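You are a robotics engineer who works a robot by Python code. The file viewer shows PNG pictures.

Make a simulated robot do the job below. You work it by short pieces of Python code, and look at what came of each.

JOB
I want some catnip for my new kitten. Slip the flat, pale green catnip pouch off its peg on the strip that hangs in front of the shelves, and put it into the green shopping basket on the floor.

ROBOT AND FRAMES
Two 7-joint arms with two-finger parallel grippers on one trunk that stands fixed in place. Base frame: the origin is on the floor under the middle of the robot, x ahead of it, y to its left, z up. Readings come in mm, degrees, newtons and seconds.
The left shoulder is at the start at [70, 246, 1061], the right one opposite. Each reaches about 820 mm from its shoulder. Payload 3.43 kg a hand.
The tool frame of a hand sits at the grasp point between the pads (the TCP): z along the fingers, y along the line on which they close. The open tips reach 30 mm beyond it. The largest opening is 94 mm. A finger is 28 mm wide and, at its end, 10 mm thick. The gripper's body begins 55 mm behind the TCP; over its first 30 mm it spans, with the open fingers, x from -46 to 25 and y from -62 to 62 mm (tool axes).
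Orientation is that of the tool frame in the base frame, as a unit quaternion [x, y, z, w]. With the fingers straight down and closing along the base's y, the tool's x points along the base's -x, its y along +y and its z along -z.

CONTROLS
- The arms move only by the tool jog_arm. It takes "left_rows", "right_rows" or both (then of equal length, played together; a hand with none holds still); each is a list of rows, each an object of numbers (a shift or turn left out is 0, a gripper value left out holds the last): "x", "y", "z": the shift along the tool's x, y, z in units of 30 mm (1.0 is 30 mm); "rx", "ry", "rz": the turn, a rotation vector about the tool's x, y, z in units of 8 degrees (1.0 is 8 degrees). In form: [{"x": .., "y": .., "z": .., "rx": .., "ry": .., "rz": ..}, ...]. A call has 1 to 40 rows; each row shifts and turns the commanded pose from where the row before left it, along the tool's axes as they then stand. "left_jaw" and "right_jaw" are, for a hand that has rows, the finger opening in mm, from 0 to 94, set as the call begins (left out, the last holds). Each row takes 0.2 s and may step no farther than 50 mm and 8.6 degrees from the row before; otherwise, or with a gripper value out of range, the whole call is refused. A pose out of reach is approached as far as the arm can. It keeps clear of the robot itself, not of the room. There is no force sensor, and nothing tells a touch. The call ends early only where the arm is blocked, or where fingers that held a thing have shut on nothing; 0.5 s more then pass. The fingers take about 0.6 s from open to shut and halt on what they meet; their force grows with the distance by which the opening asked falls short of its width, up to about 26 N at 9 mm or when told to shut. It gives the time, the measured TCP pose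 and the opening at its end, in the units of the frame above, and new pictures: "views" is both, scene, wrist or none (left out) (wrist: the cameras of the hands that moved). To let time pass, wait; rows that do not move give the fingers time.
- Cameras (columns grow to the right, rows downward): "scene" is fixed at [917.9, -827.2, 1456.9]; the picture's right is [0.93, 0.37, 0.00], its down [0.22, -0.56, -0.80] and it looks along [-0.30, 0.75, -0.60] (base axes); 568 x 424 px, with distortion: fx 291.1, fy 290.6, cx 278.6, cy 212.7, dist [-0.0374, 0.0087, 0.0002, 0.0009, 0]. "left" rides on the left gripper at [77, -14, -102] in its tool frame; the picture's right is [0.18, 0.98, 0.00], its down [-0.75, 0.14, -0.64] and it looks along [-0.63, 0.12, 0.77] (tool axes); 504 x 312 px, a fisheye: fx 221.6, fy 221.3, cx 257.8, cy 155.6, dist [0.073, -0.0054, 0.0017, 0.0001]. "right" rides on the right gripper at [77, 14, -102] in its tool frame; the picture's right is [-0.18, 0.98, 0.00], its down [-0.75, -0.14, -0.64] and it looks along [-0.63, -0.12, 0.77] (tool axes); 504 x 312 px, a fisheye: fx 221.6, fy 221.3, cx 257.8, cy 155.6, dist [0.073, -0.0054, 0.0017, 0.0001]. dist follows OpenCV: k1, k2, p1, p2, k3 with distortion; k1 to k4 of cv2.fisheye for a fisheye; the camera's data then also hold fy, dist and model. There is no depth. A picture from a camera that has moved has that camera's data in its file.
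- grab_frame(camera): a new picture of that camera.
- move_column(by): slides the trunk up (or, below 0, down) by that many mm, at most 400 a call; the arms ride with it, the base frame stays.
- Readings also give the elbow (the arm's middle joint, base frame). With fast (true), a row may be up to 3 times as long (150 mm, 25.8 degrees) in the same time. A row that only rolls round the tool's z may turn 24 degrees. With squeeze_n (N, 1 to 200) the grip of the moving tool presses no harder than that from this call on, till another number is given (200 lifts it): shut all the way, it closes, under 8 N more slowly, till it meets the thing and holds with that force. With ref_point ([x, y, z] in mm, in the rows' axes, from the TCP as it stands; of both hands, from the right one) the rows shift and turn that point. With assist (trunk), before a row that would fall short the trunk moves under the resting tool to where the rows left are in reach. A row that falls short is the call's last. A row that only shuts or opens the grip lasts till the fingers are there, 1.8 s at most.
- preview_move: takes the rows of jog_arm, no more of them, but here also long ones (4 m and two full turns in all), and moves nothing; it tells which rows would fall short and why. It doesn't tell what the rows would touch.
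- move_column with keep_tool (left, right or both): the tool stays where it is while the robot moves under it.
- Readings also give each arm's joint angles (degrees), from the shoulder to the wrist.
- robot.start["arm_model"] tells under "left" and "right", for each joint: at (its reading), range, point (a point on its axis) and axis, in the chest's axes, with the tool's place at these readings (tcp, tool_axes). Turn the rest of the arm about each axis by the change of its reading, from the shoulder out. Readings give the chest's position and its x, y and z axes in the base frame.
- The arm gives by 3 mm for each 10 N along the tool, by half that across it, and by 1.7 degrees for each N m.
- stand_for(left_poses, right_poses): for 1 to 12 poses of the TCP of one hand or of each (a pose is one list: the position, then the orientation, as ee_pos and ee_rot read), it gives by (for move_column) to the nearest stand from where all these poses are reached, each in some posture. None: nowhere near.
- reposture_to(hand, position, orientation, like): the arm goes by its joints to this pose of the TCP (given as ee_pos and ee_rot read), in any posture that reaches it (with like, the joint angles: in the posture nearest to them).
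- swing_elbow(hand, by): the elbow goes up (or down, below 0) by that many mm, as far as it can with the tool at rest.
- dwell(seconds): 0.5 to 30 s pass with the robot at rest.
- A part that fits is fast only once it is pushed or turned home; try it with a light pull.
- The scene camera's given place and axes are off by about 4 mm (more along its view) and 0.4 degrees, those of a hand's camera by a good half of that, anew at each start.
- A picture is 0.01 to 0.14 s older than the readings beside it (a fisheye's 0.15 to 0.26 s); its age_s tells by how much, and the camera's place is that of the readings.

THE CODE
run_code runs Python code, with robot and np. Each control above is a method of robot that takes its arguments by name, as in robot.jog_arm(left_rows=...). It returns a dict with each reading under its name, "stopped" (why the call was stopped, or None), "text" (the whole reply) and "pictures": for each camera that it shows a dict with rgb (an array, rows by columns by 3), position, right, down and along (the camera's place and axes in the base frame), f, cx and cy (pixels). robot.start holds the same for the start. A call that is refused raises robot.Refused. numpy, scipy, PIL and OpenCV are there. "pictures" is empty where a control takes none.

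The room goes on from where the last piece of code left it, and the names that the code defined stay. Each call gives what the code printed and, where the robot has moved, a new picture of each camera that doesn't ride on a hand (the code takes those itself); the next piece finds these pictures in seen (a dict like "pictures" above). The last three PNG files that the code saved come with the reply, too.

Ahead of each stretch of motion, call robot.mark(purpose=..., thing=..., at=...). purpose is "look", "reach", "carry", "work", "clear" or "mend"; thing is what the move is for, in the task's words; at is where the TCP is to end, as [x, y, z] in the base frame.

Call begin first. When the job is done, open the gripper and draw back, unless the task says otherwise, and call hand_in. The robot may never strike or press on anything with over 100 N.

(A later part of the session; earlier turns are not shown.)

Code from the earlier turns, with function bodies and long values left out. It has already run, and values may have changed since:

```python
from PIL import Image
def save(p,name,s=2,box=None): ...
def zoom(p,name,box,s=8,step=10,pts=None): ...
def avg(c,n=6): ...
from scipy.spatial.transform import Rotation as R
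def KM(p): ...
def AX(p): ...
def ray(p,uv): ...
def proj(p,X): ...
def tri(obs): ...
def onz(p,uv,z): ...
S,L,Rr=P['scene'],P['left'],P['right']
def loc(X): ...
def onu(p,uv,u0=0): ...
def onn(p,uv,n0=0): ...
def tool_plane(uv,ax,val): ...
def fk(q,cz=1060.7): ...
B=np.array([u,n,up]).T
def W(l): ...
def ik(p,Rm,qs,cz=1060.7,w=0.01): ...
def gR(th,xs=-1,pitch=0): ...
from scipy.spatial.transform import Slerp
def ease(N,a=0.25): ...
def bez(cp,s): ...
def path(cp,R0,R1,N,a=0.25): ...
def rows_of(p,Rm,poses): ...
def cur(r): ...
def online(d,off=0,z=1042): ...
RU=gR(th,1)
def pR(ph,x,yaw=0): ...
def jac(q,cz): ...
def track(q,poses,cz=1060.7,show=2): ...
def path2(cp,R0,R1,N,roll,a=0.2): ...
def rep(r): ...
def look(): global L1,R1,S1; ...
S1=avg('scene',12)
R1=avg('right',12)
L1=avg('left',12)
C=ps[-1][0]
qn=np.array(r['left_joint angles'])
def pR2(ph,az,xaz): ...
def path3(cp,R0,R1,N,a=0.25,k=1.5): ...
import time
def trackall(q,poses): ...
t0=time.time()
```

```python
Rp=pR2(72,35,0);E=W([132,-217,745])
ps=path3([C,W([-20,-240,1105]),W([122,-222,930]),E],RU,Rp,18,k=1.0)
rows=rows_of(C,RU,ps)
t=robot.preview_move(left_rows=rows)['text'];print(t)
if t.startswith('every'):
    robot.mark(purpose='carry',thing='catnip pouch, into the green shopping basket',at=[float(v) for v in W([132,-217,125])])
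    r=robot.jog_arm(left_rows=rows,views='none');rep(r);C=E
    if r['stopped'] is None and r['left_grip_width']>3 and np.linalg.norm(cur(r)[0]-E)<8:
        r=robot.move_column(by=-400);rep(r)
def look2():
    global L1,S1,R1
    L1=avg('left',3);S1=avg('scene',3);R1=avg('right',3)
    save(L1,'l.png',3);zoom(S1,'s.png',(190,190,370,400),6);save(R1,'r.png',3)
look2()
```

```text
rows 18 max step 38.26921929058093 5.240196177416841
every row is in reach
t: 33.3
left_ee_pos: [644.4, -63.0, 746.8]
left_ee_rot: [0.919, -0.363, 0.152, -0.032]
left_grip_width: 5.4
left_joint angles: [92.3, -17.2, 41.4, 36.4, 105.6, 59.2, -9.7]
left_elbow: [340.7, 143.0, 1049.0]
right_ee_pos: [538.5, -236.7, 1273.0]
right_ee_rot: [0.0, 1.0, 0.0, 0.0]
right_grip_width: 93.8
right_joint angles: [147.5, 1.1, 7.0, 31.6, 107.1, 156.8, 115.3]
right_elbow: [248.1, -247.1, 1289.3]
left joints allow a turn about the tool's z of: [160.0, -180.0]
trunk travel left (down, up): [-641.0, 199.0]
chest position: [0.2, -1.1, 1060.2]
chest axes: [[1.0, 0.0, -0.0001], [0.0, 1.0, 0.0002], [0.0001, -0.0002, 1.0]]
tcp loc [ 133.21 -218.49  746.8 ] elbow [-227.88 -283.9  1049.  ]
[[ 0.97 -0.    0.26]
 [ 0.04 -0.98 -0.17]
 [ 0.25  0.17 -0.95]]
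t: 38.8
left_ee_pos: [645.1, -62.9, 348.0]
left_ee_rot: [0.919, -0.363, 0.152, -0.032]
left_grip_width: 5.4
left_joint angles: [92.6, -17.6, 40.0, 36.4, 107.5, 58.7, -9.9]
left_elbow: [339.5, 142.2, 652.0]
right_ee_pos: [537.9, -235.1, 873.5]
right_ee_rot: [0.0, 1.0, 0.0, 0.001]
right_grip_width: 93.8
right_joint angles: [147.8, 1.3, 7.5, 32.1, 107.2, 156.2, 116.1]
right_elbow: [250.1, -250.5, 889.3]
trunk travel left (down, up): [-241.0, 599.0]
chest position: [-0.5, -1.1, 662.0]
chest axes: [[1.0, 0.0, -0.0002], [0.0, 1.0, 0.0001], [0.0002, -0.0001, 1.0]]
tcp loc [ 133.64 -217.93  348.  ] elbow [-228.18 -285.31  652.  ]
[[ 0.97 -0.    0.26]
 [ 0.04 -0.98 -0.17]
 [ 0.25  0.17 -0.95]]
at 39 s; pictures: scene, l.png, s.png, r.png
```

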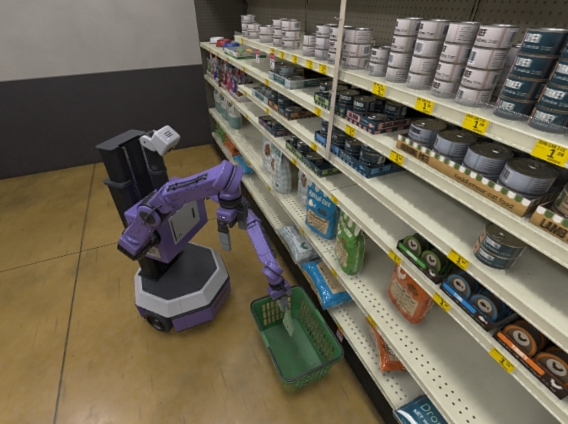

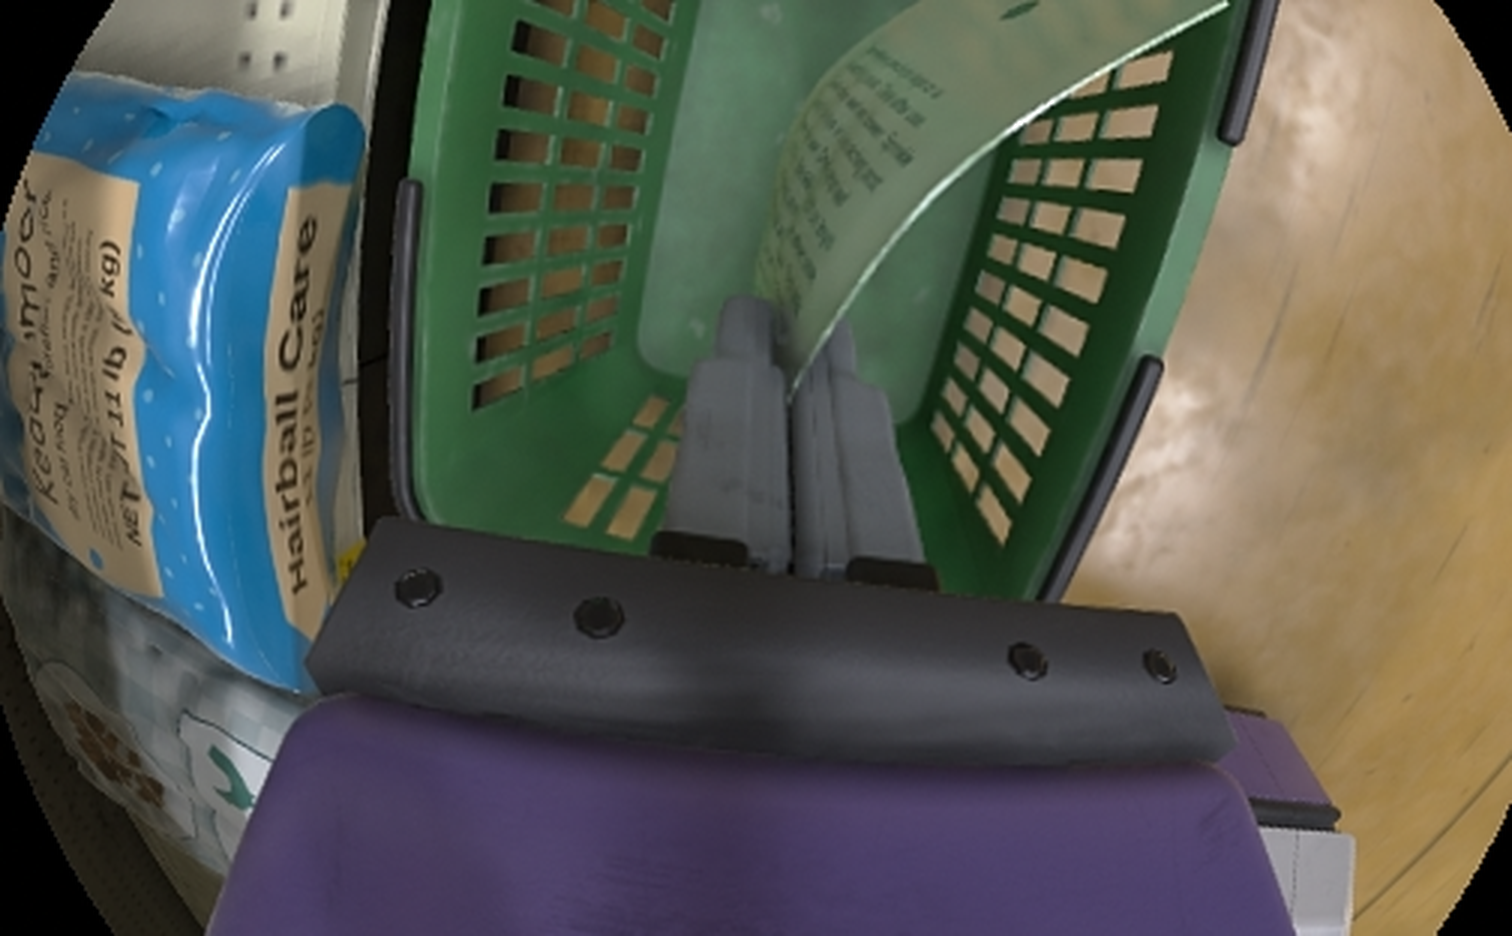

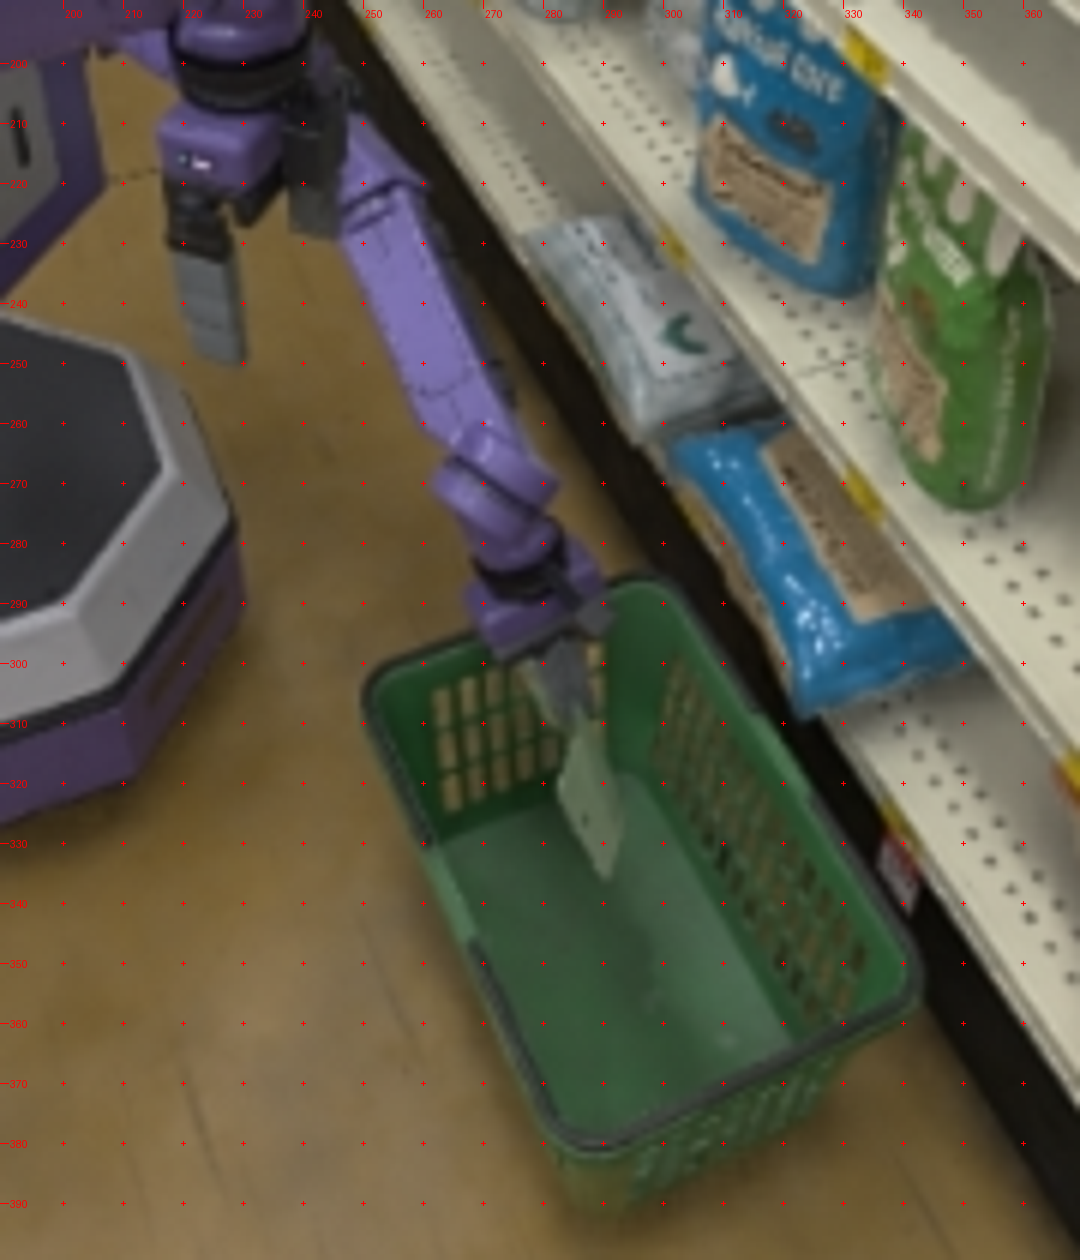

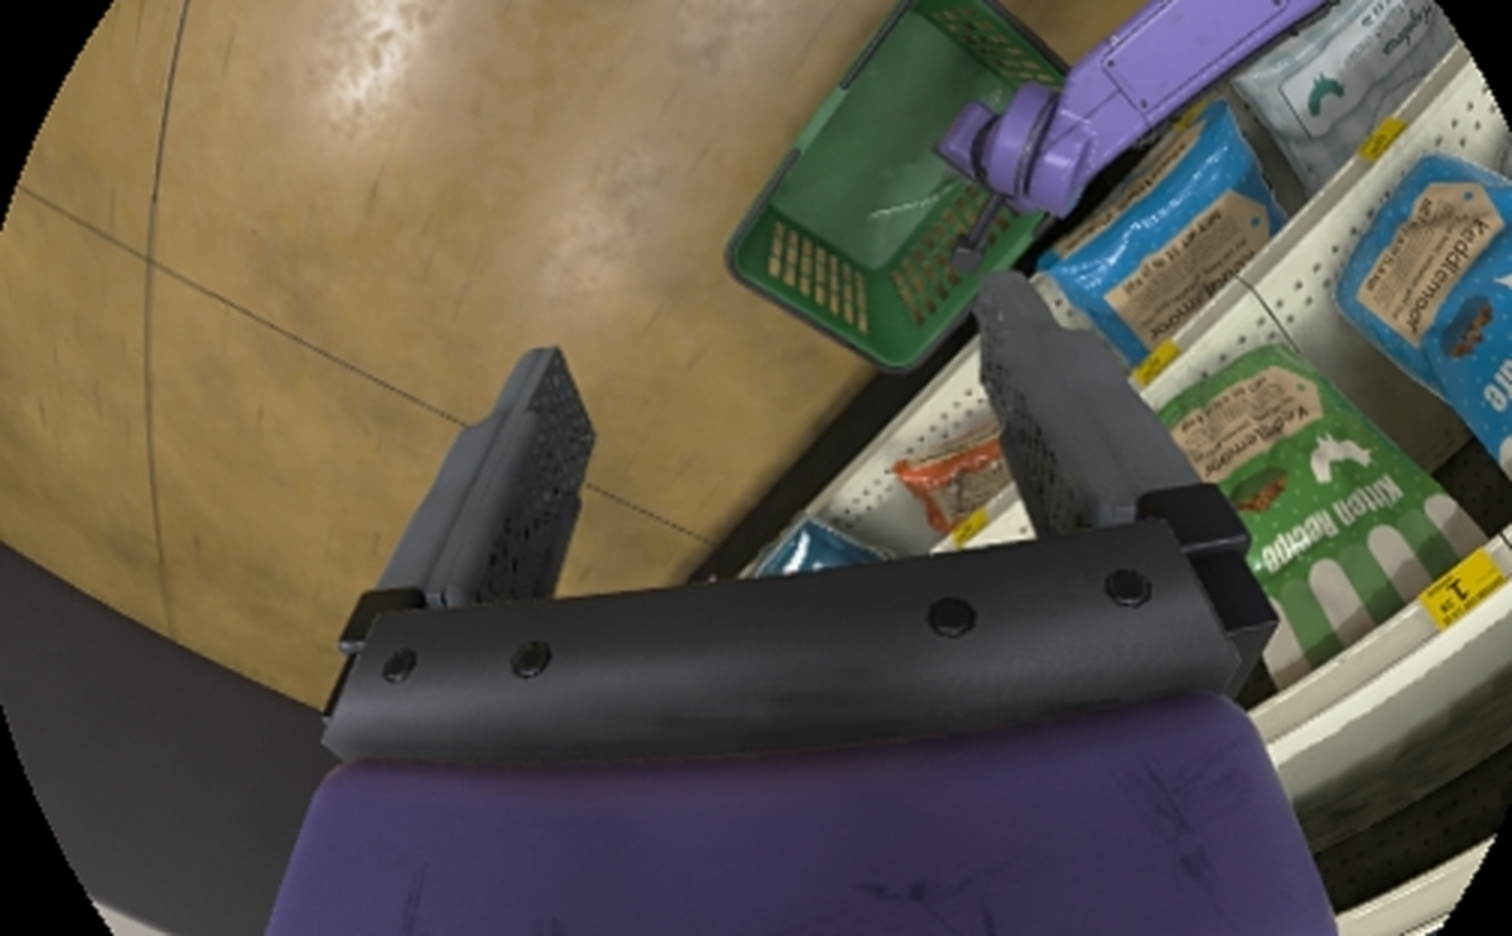

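```python
for nm,o in {'hole':[(L1,(339.5,3.3)),(S1,(287,326))],'TL':[(L1,(409,1.5)),(S1,(282.3,321)),(R1,(290,71.5))],
 'spot1':[(L1,(232,108.5)),(S,(291.3,325.5)),(Rr,(308,22)),(L,(221,23.5))],'spot2':[(L1,(256.5,4)),(S,(298.5,355.5))],
 'hA':[(L1,(384.5,120)),(S1,(261,330.7)),(R1,(282,29))],'hC':[(L1,(136.5,61)),(S1,(316,308.5))]}.items():
    X,e=tri(o);print(nm,loc(X),e)
for uv in [(213,115),(225,126),(303,141),(310,133),(232,0),(335,50)]: print('floor',loc(onz(L1,uv,8)))
p1,Rm1=cur(r)
a,b,js,ax=fk(np.array(r['left_joint angles']),662)
print(loc(js[5]),B.T@ax[4],B.T@ax[5])
zoom(S1,'s.png',(245,240,315,345),11,pts=proj(S1,[js[5],js[5]+ax[4]*80,p1+Rm1@[-88,0,93],p1+Rm1@[-80,0,-6]]))
zoom(R1,'r.png',(275,0,405,100),9,pts=proj(R1,[js[5],js[5]+ax[4]*80,p1+Rm1@[-88,0,93],p1+Rm1@[-80,0,-6]]))
```

```text
hole [ 230.73 -246.1   316.78] [0.13 0.12 1.18 0.03]
TL [ 228.87 -270.02  363.4 ] [ 0.09  0.01  0.76  0.52  0.45 -0.37]
spot1 [  66.26 -135.64    6.74] [0.65 0.65 1.01 0.22 0.12 0.6  0.23 0.78]
spot2 [ 269.01 -157.42   85.43] [ 2.81  1.3   8.78 -2.75]
hA [ 157.33 -341.76  235.95] [-0.15  0.24  1.   -0.31 -1.13  0.06]
hC [156.98 -57.95 241.46] [ 0.11 -0.05  0.23 -0.46]
floor [ 43.37 -95.04   8.  ]
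floor [  25.21 -126.14    8.  ]
floor [  36.78 -300.18    8.  ]
floor [  58.36 -309.36    8.  ]
floor [287.86 -88.2    8.  ]
floor [ 237.5  -308.75    8.  ]
[  85.43 -252.89  528.88] [-0.9  -0.04  0.42] [-0.31  0.75  0.58]
at 39 s; pictures: s.png, r.png
```

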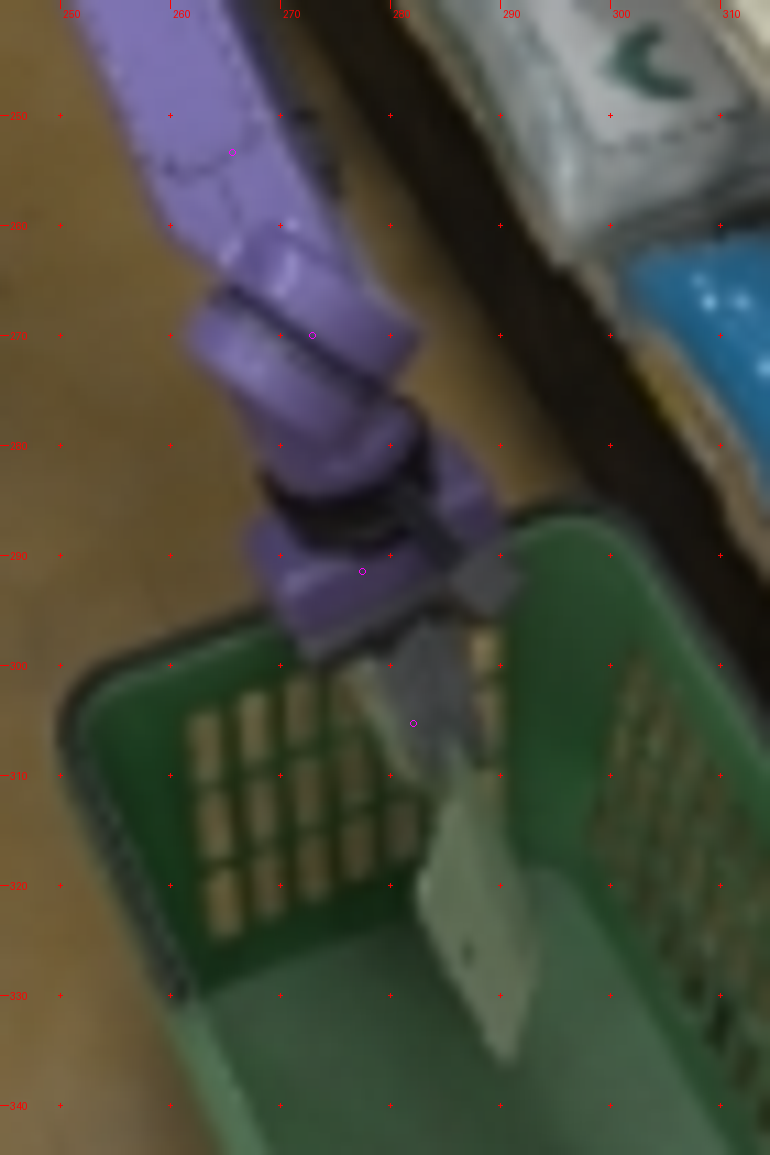

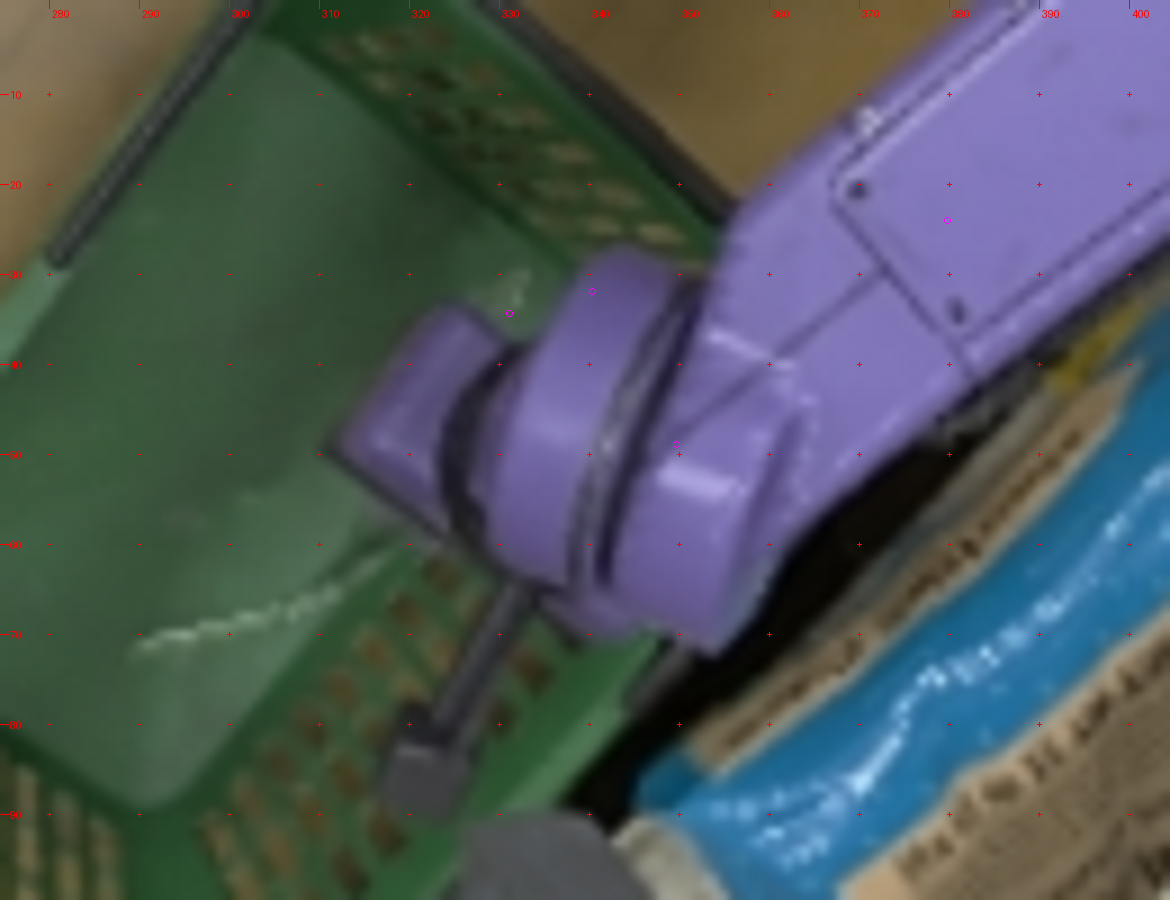

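```python
robot.mark(purpose='carry',thing='catnip pouch, into the green shopping basket',at=[float(v) for v in W([133,-218,111])])
r=robot.move_column(by=-237);rep(r)
look2()
```

```text
t: 42.4
left_ee_pos: [643.9, -61.9, 109.5]
left_ee_rot: [0.919, -0.363, 0.152, -0.032]
left_grip_width: 5.4
left_joint angles: [92.8, -17.6, 39.7, 36.7, 107.9, 58.5, -9.7]
left_elbow: [339.3, 140.4, 416.4]
right_ee_pos: [536.9, -235.2, 636.2]
right_ee_rot: [0.0, 1.0, 0.0, 0.0]
right_grip_width: 93.8
right_joint angles: [147.8, 1.1, 7.0, 32.1, 107.7, 156.1, 115.9]
right_elbow: [248.6, -249.4, 653.9]
trunk travel left (down, up): [-4.0, 836.0]
chest position: [-0.4, -0.0, 423.5]
chest axes: [[1.0, 0.0, -0.0002], [0.0, 1.0, 0.0001], [0.0002, -0.0001, 1.0]]
tcp loc [ 132.09 -218.05  109.5 ] elbow [-227.06 -286.74  416.4 ]
[[ 0.97 -0.    0.26]
 [ 0.04 -0.98 -0.17]
 [ 0.25  0.17 -0.95]]
at 43 s; pictures: scene, l.png, s.png, r.png
```

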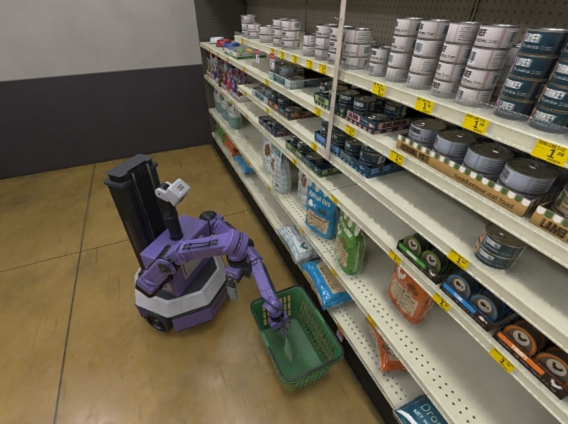

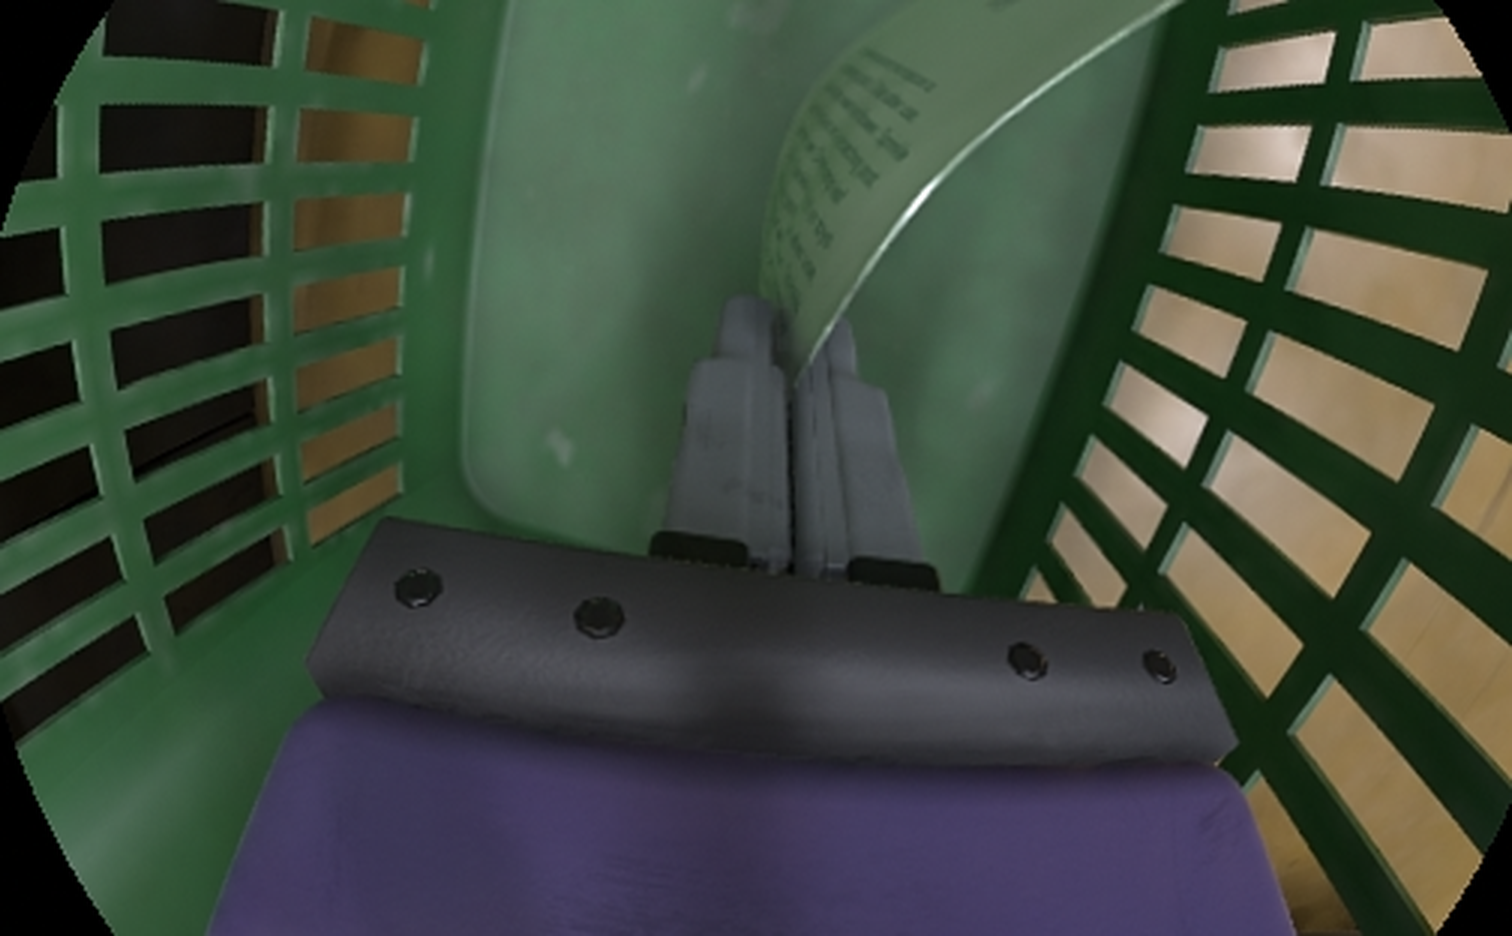

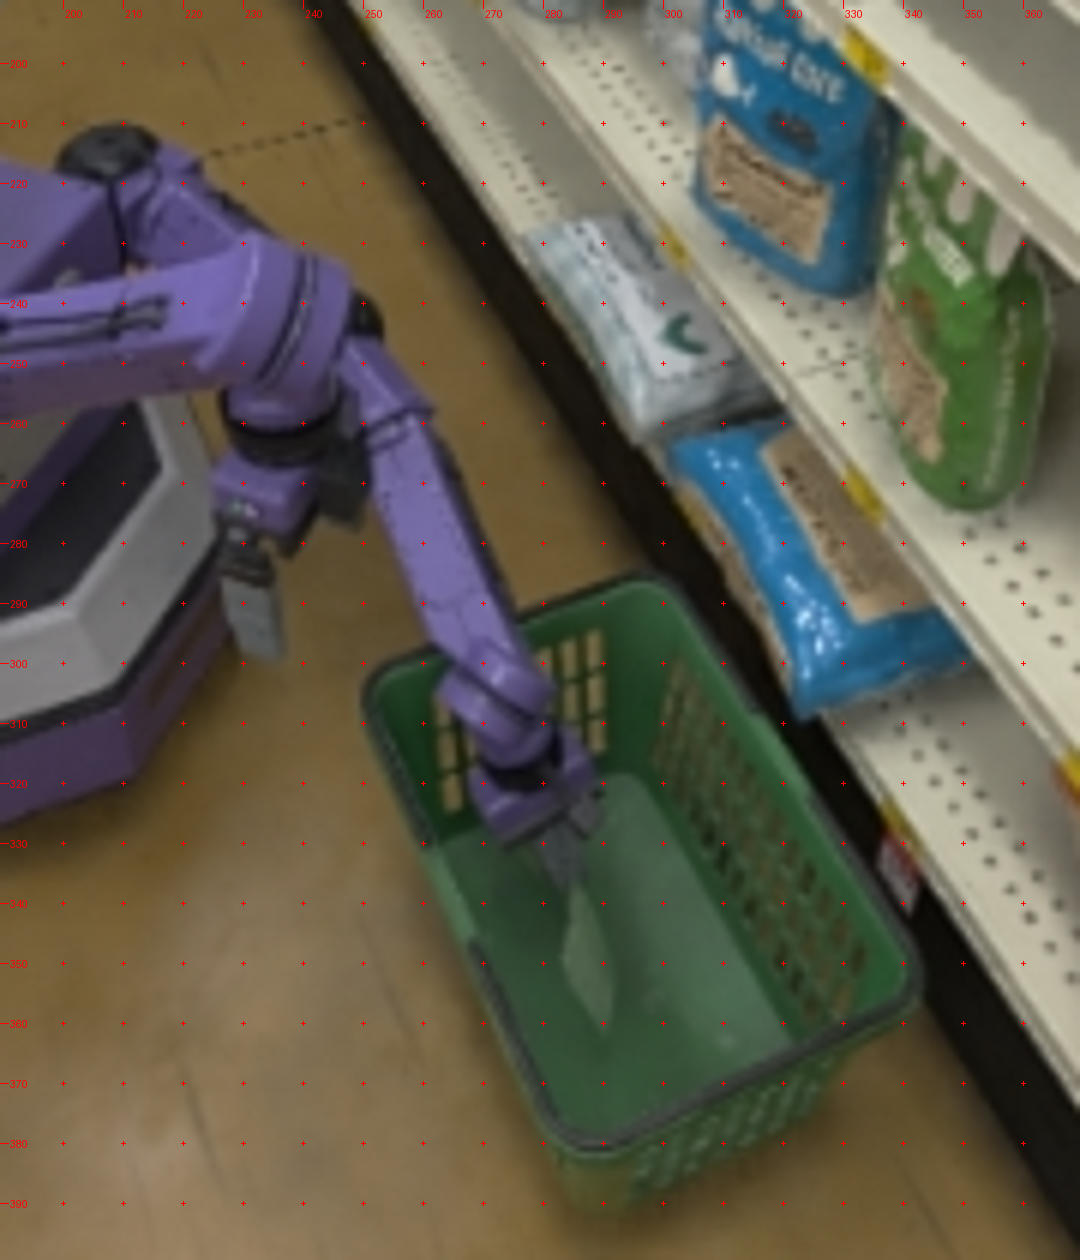

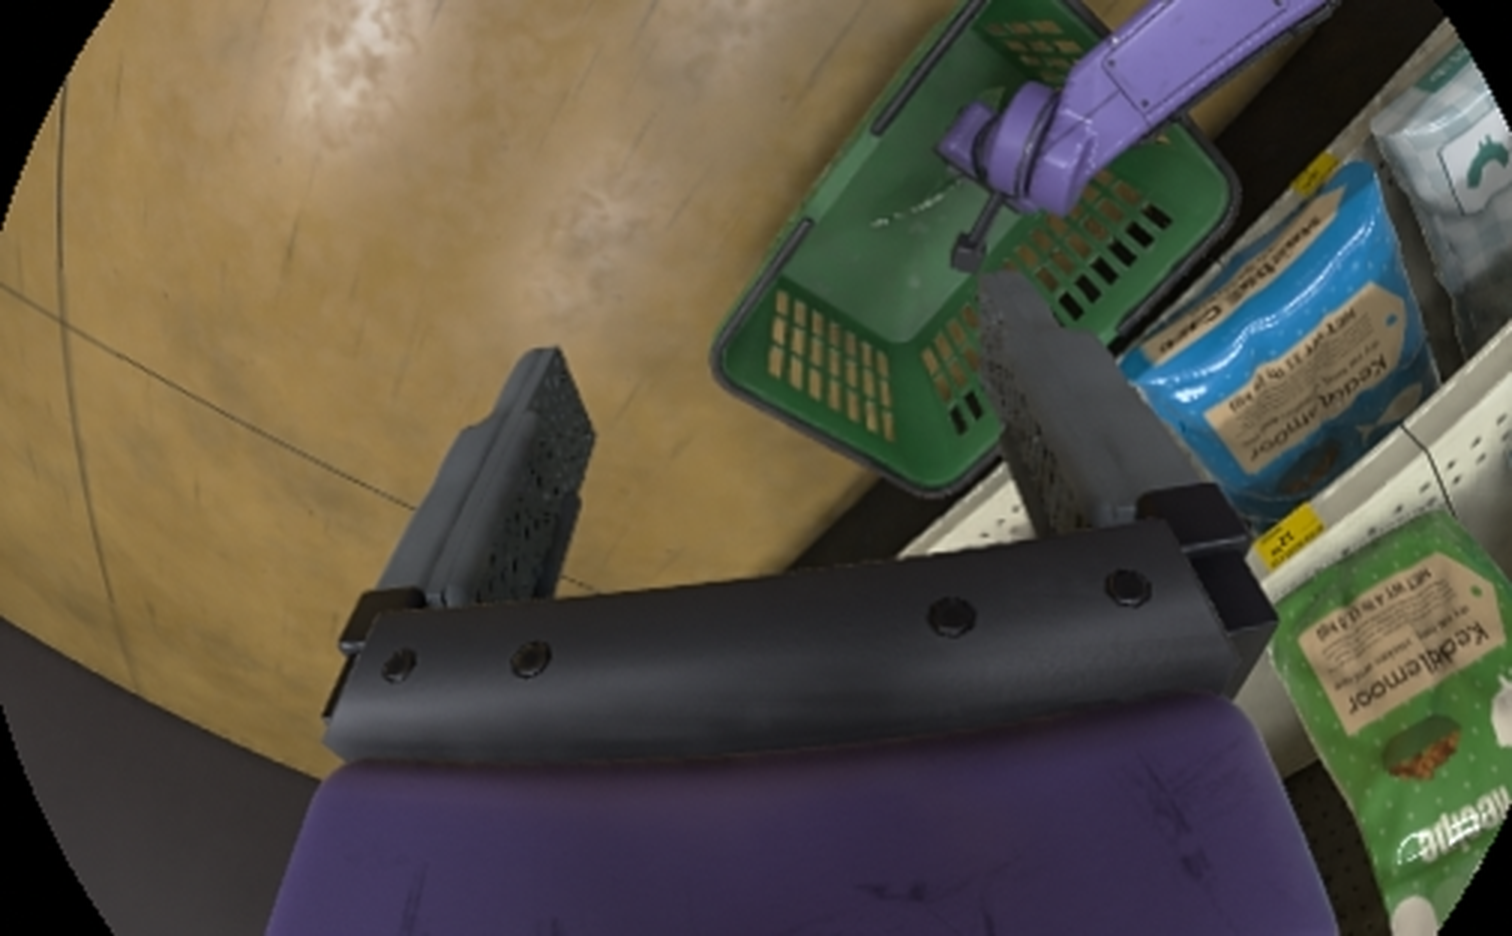

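```python
robot.mark(purpose='clear',thing='catnip pouch in the green shopping basket',at=[float(v) for v in W([133,-218,410])])
r=robot.jog_arm(left_rows=[{}],left_jaw=70,views='none');print(r['left_grip_width'],r['stopped'])
La=robot.grab_frame(camera='left')['pictures']['left']
if r['left_grip_width']>55:
    r=robot.move_column(by=300);rep(r)
look2()
```

```text
69.5 None
t: 48.0
left_ee_pos: [643.3, -63.6, 408.8]
left_ee_rot: [0.919, -0.363, 0.152, -0.032]
left_grip_width: 69.5
left_joint angles: [92.8, -17.6, 39.5, 36.7, 108.1, 58.5, -9.8]
left_elbow: [341.4, 139.6, 714.6]
right_ee_pos: [537.3, -235.8, 934.5]
right_ee_rot: [0.0, 1.0, 0.0, 0.0]
right_grip_width: 93.8
right_joint angles: [147.7, 1.1, 6.8, 32.0, 107.8, 156.2, 115.8]
right_elbow: [249.1, -248.1, 952.6]
trunk travel left (down, up): [-304.0, 536.0]
chest position: [1.0, -0.0, 723.2]
chest axes: [[1.0, 0.0, -0.0001], [0.0, 1.0, 0.0001], [0.0001, -0.0001, 1.0]]
tcp loc [ 132.85 -219.69  408.8 ] elbow [-225.   -285.84  714.6 ]
[[ 0.97 -0.    0.26]
 [ 0.04 -0.98 -0.17]
 [ 0.25  0.17 -0.95]]
at 48 s; pictures: scene, l.png, s.png, r.png
```

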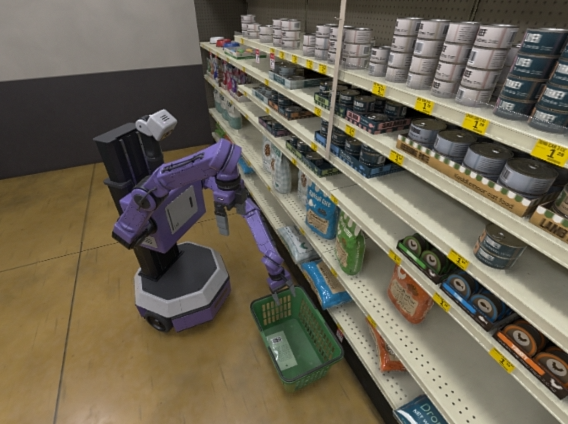

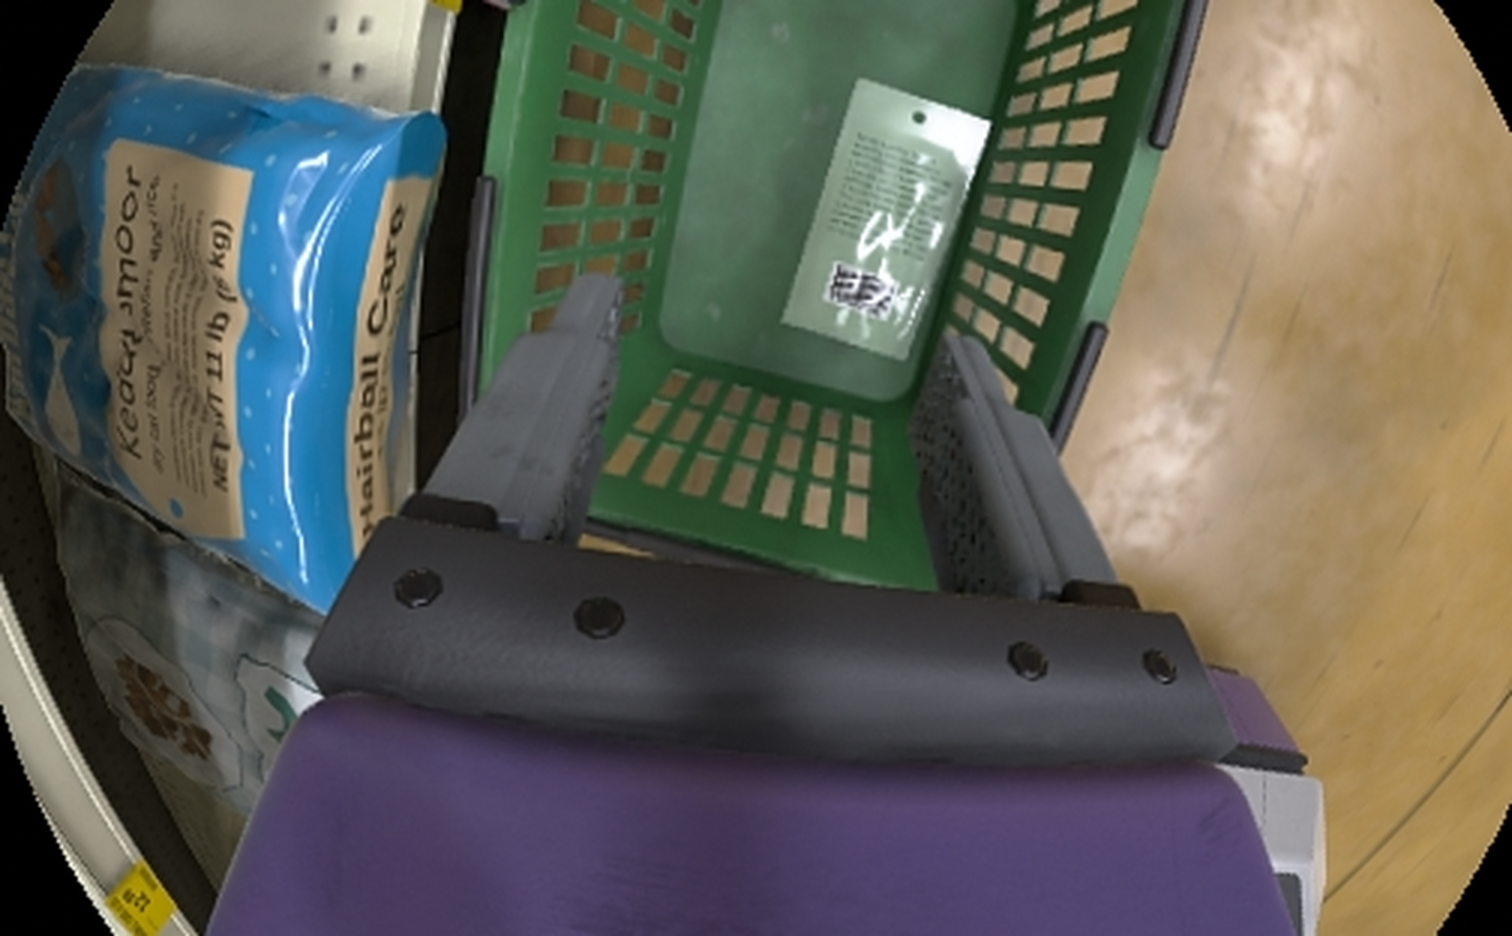

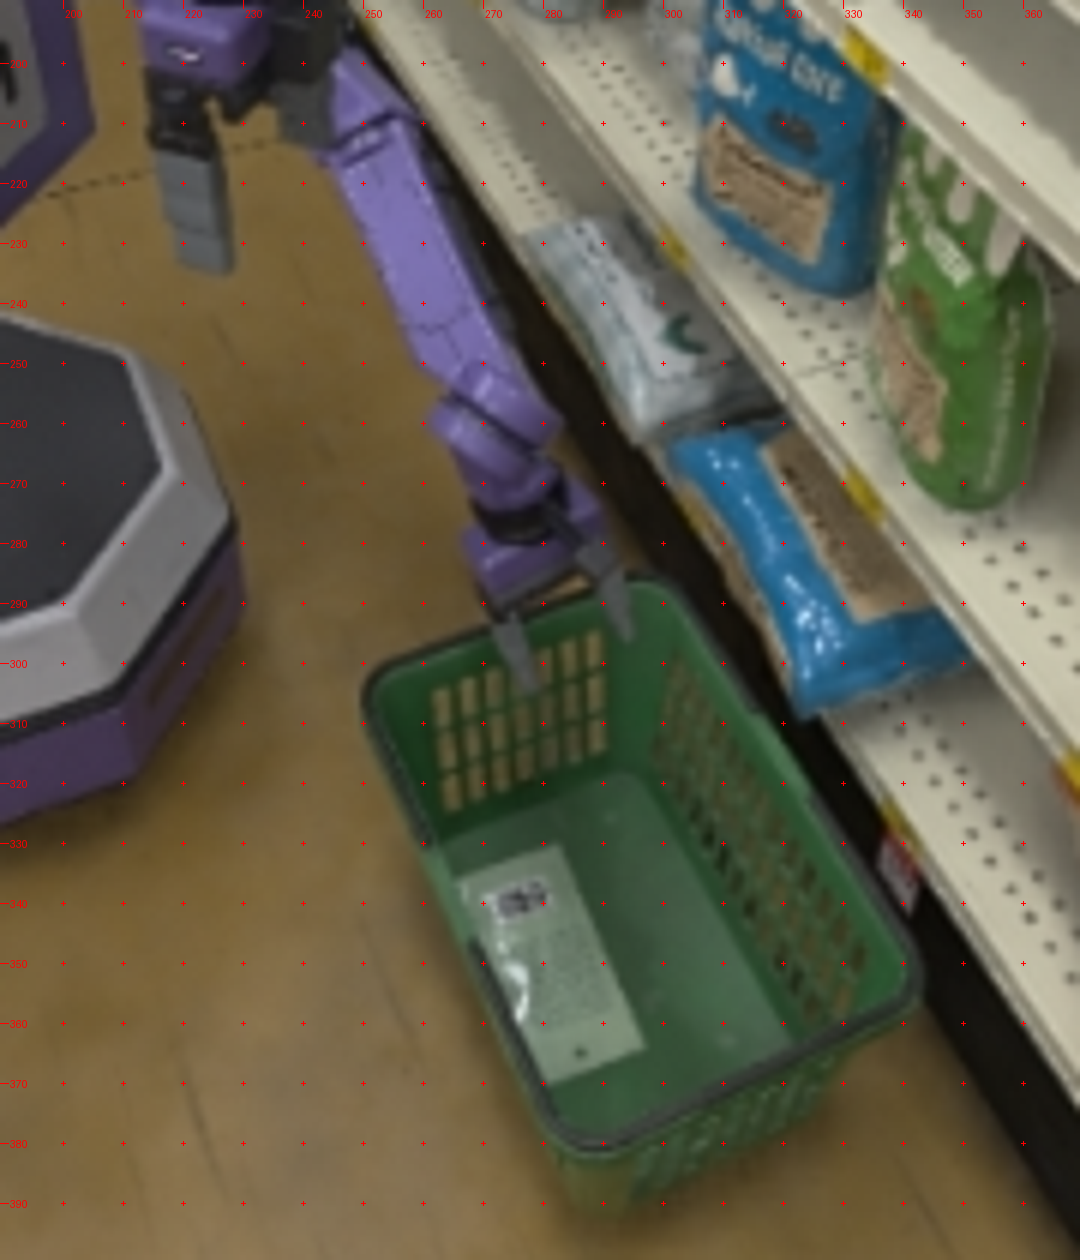

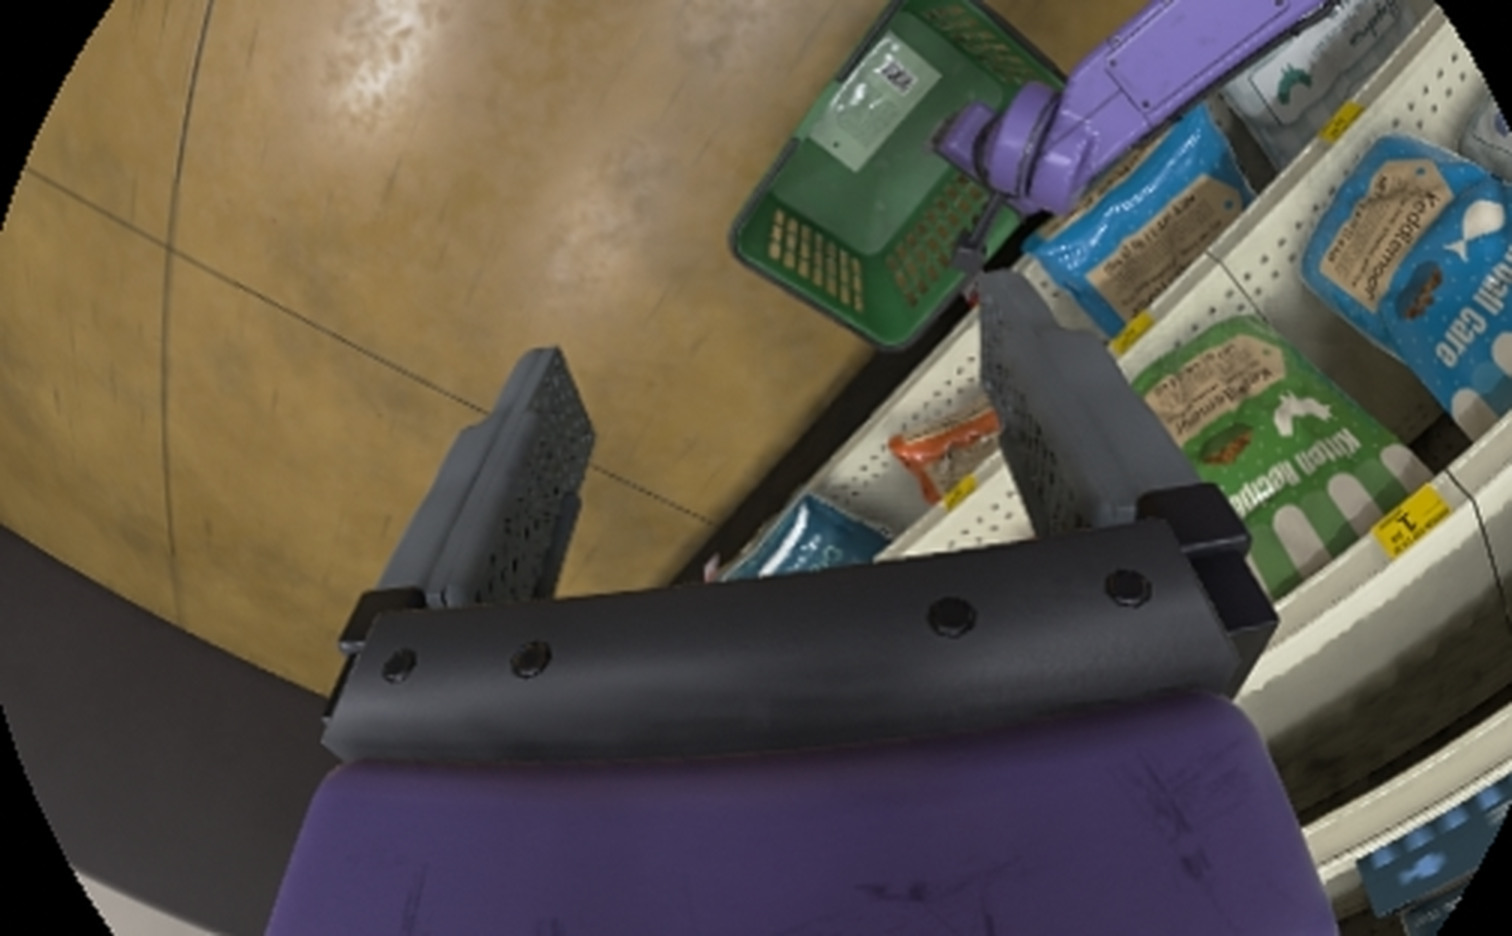

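```python
S1=avg('scene',6)
d=np.clip(np.abs(S1['rgb']-S['rgb'])*3,0,255)
Image.fromarray(np.hstack([S1['rgb'],d]).astype('uint8')).resize((1704,636),Image.LANCZOS).save('d.png')
```

```text
at 48 s; pictures: d.png
```

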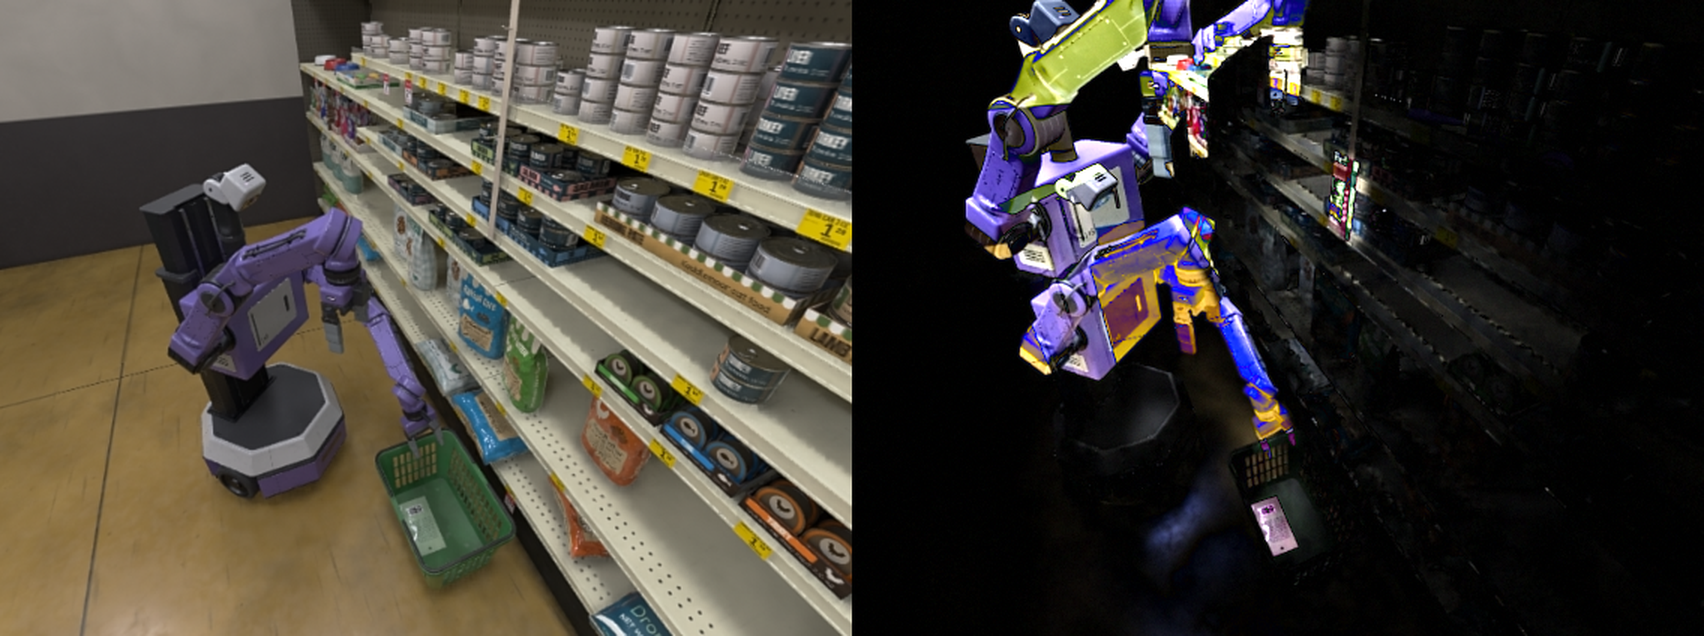

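Request:
hand_in()

```text
Handed in.
```

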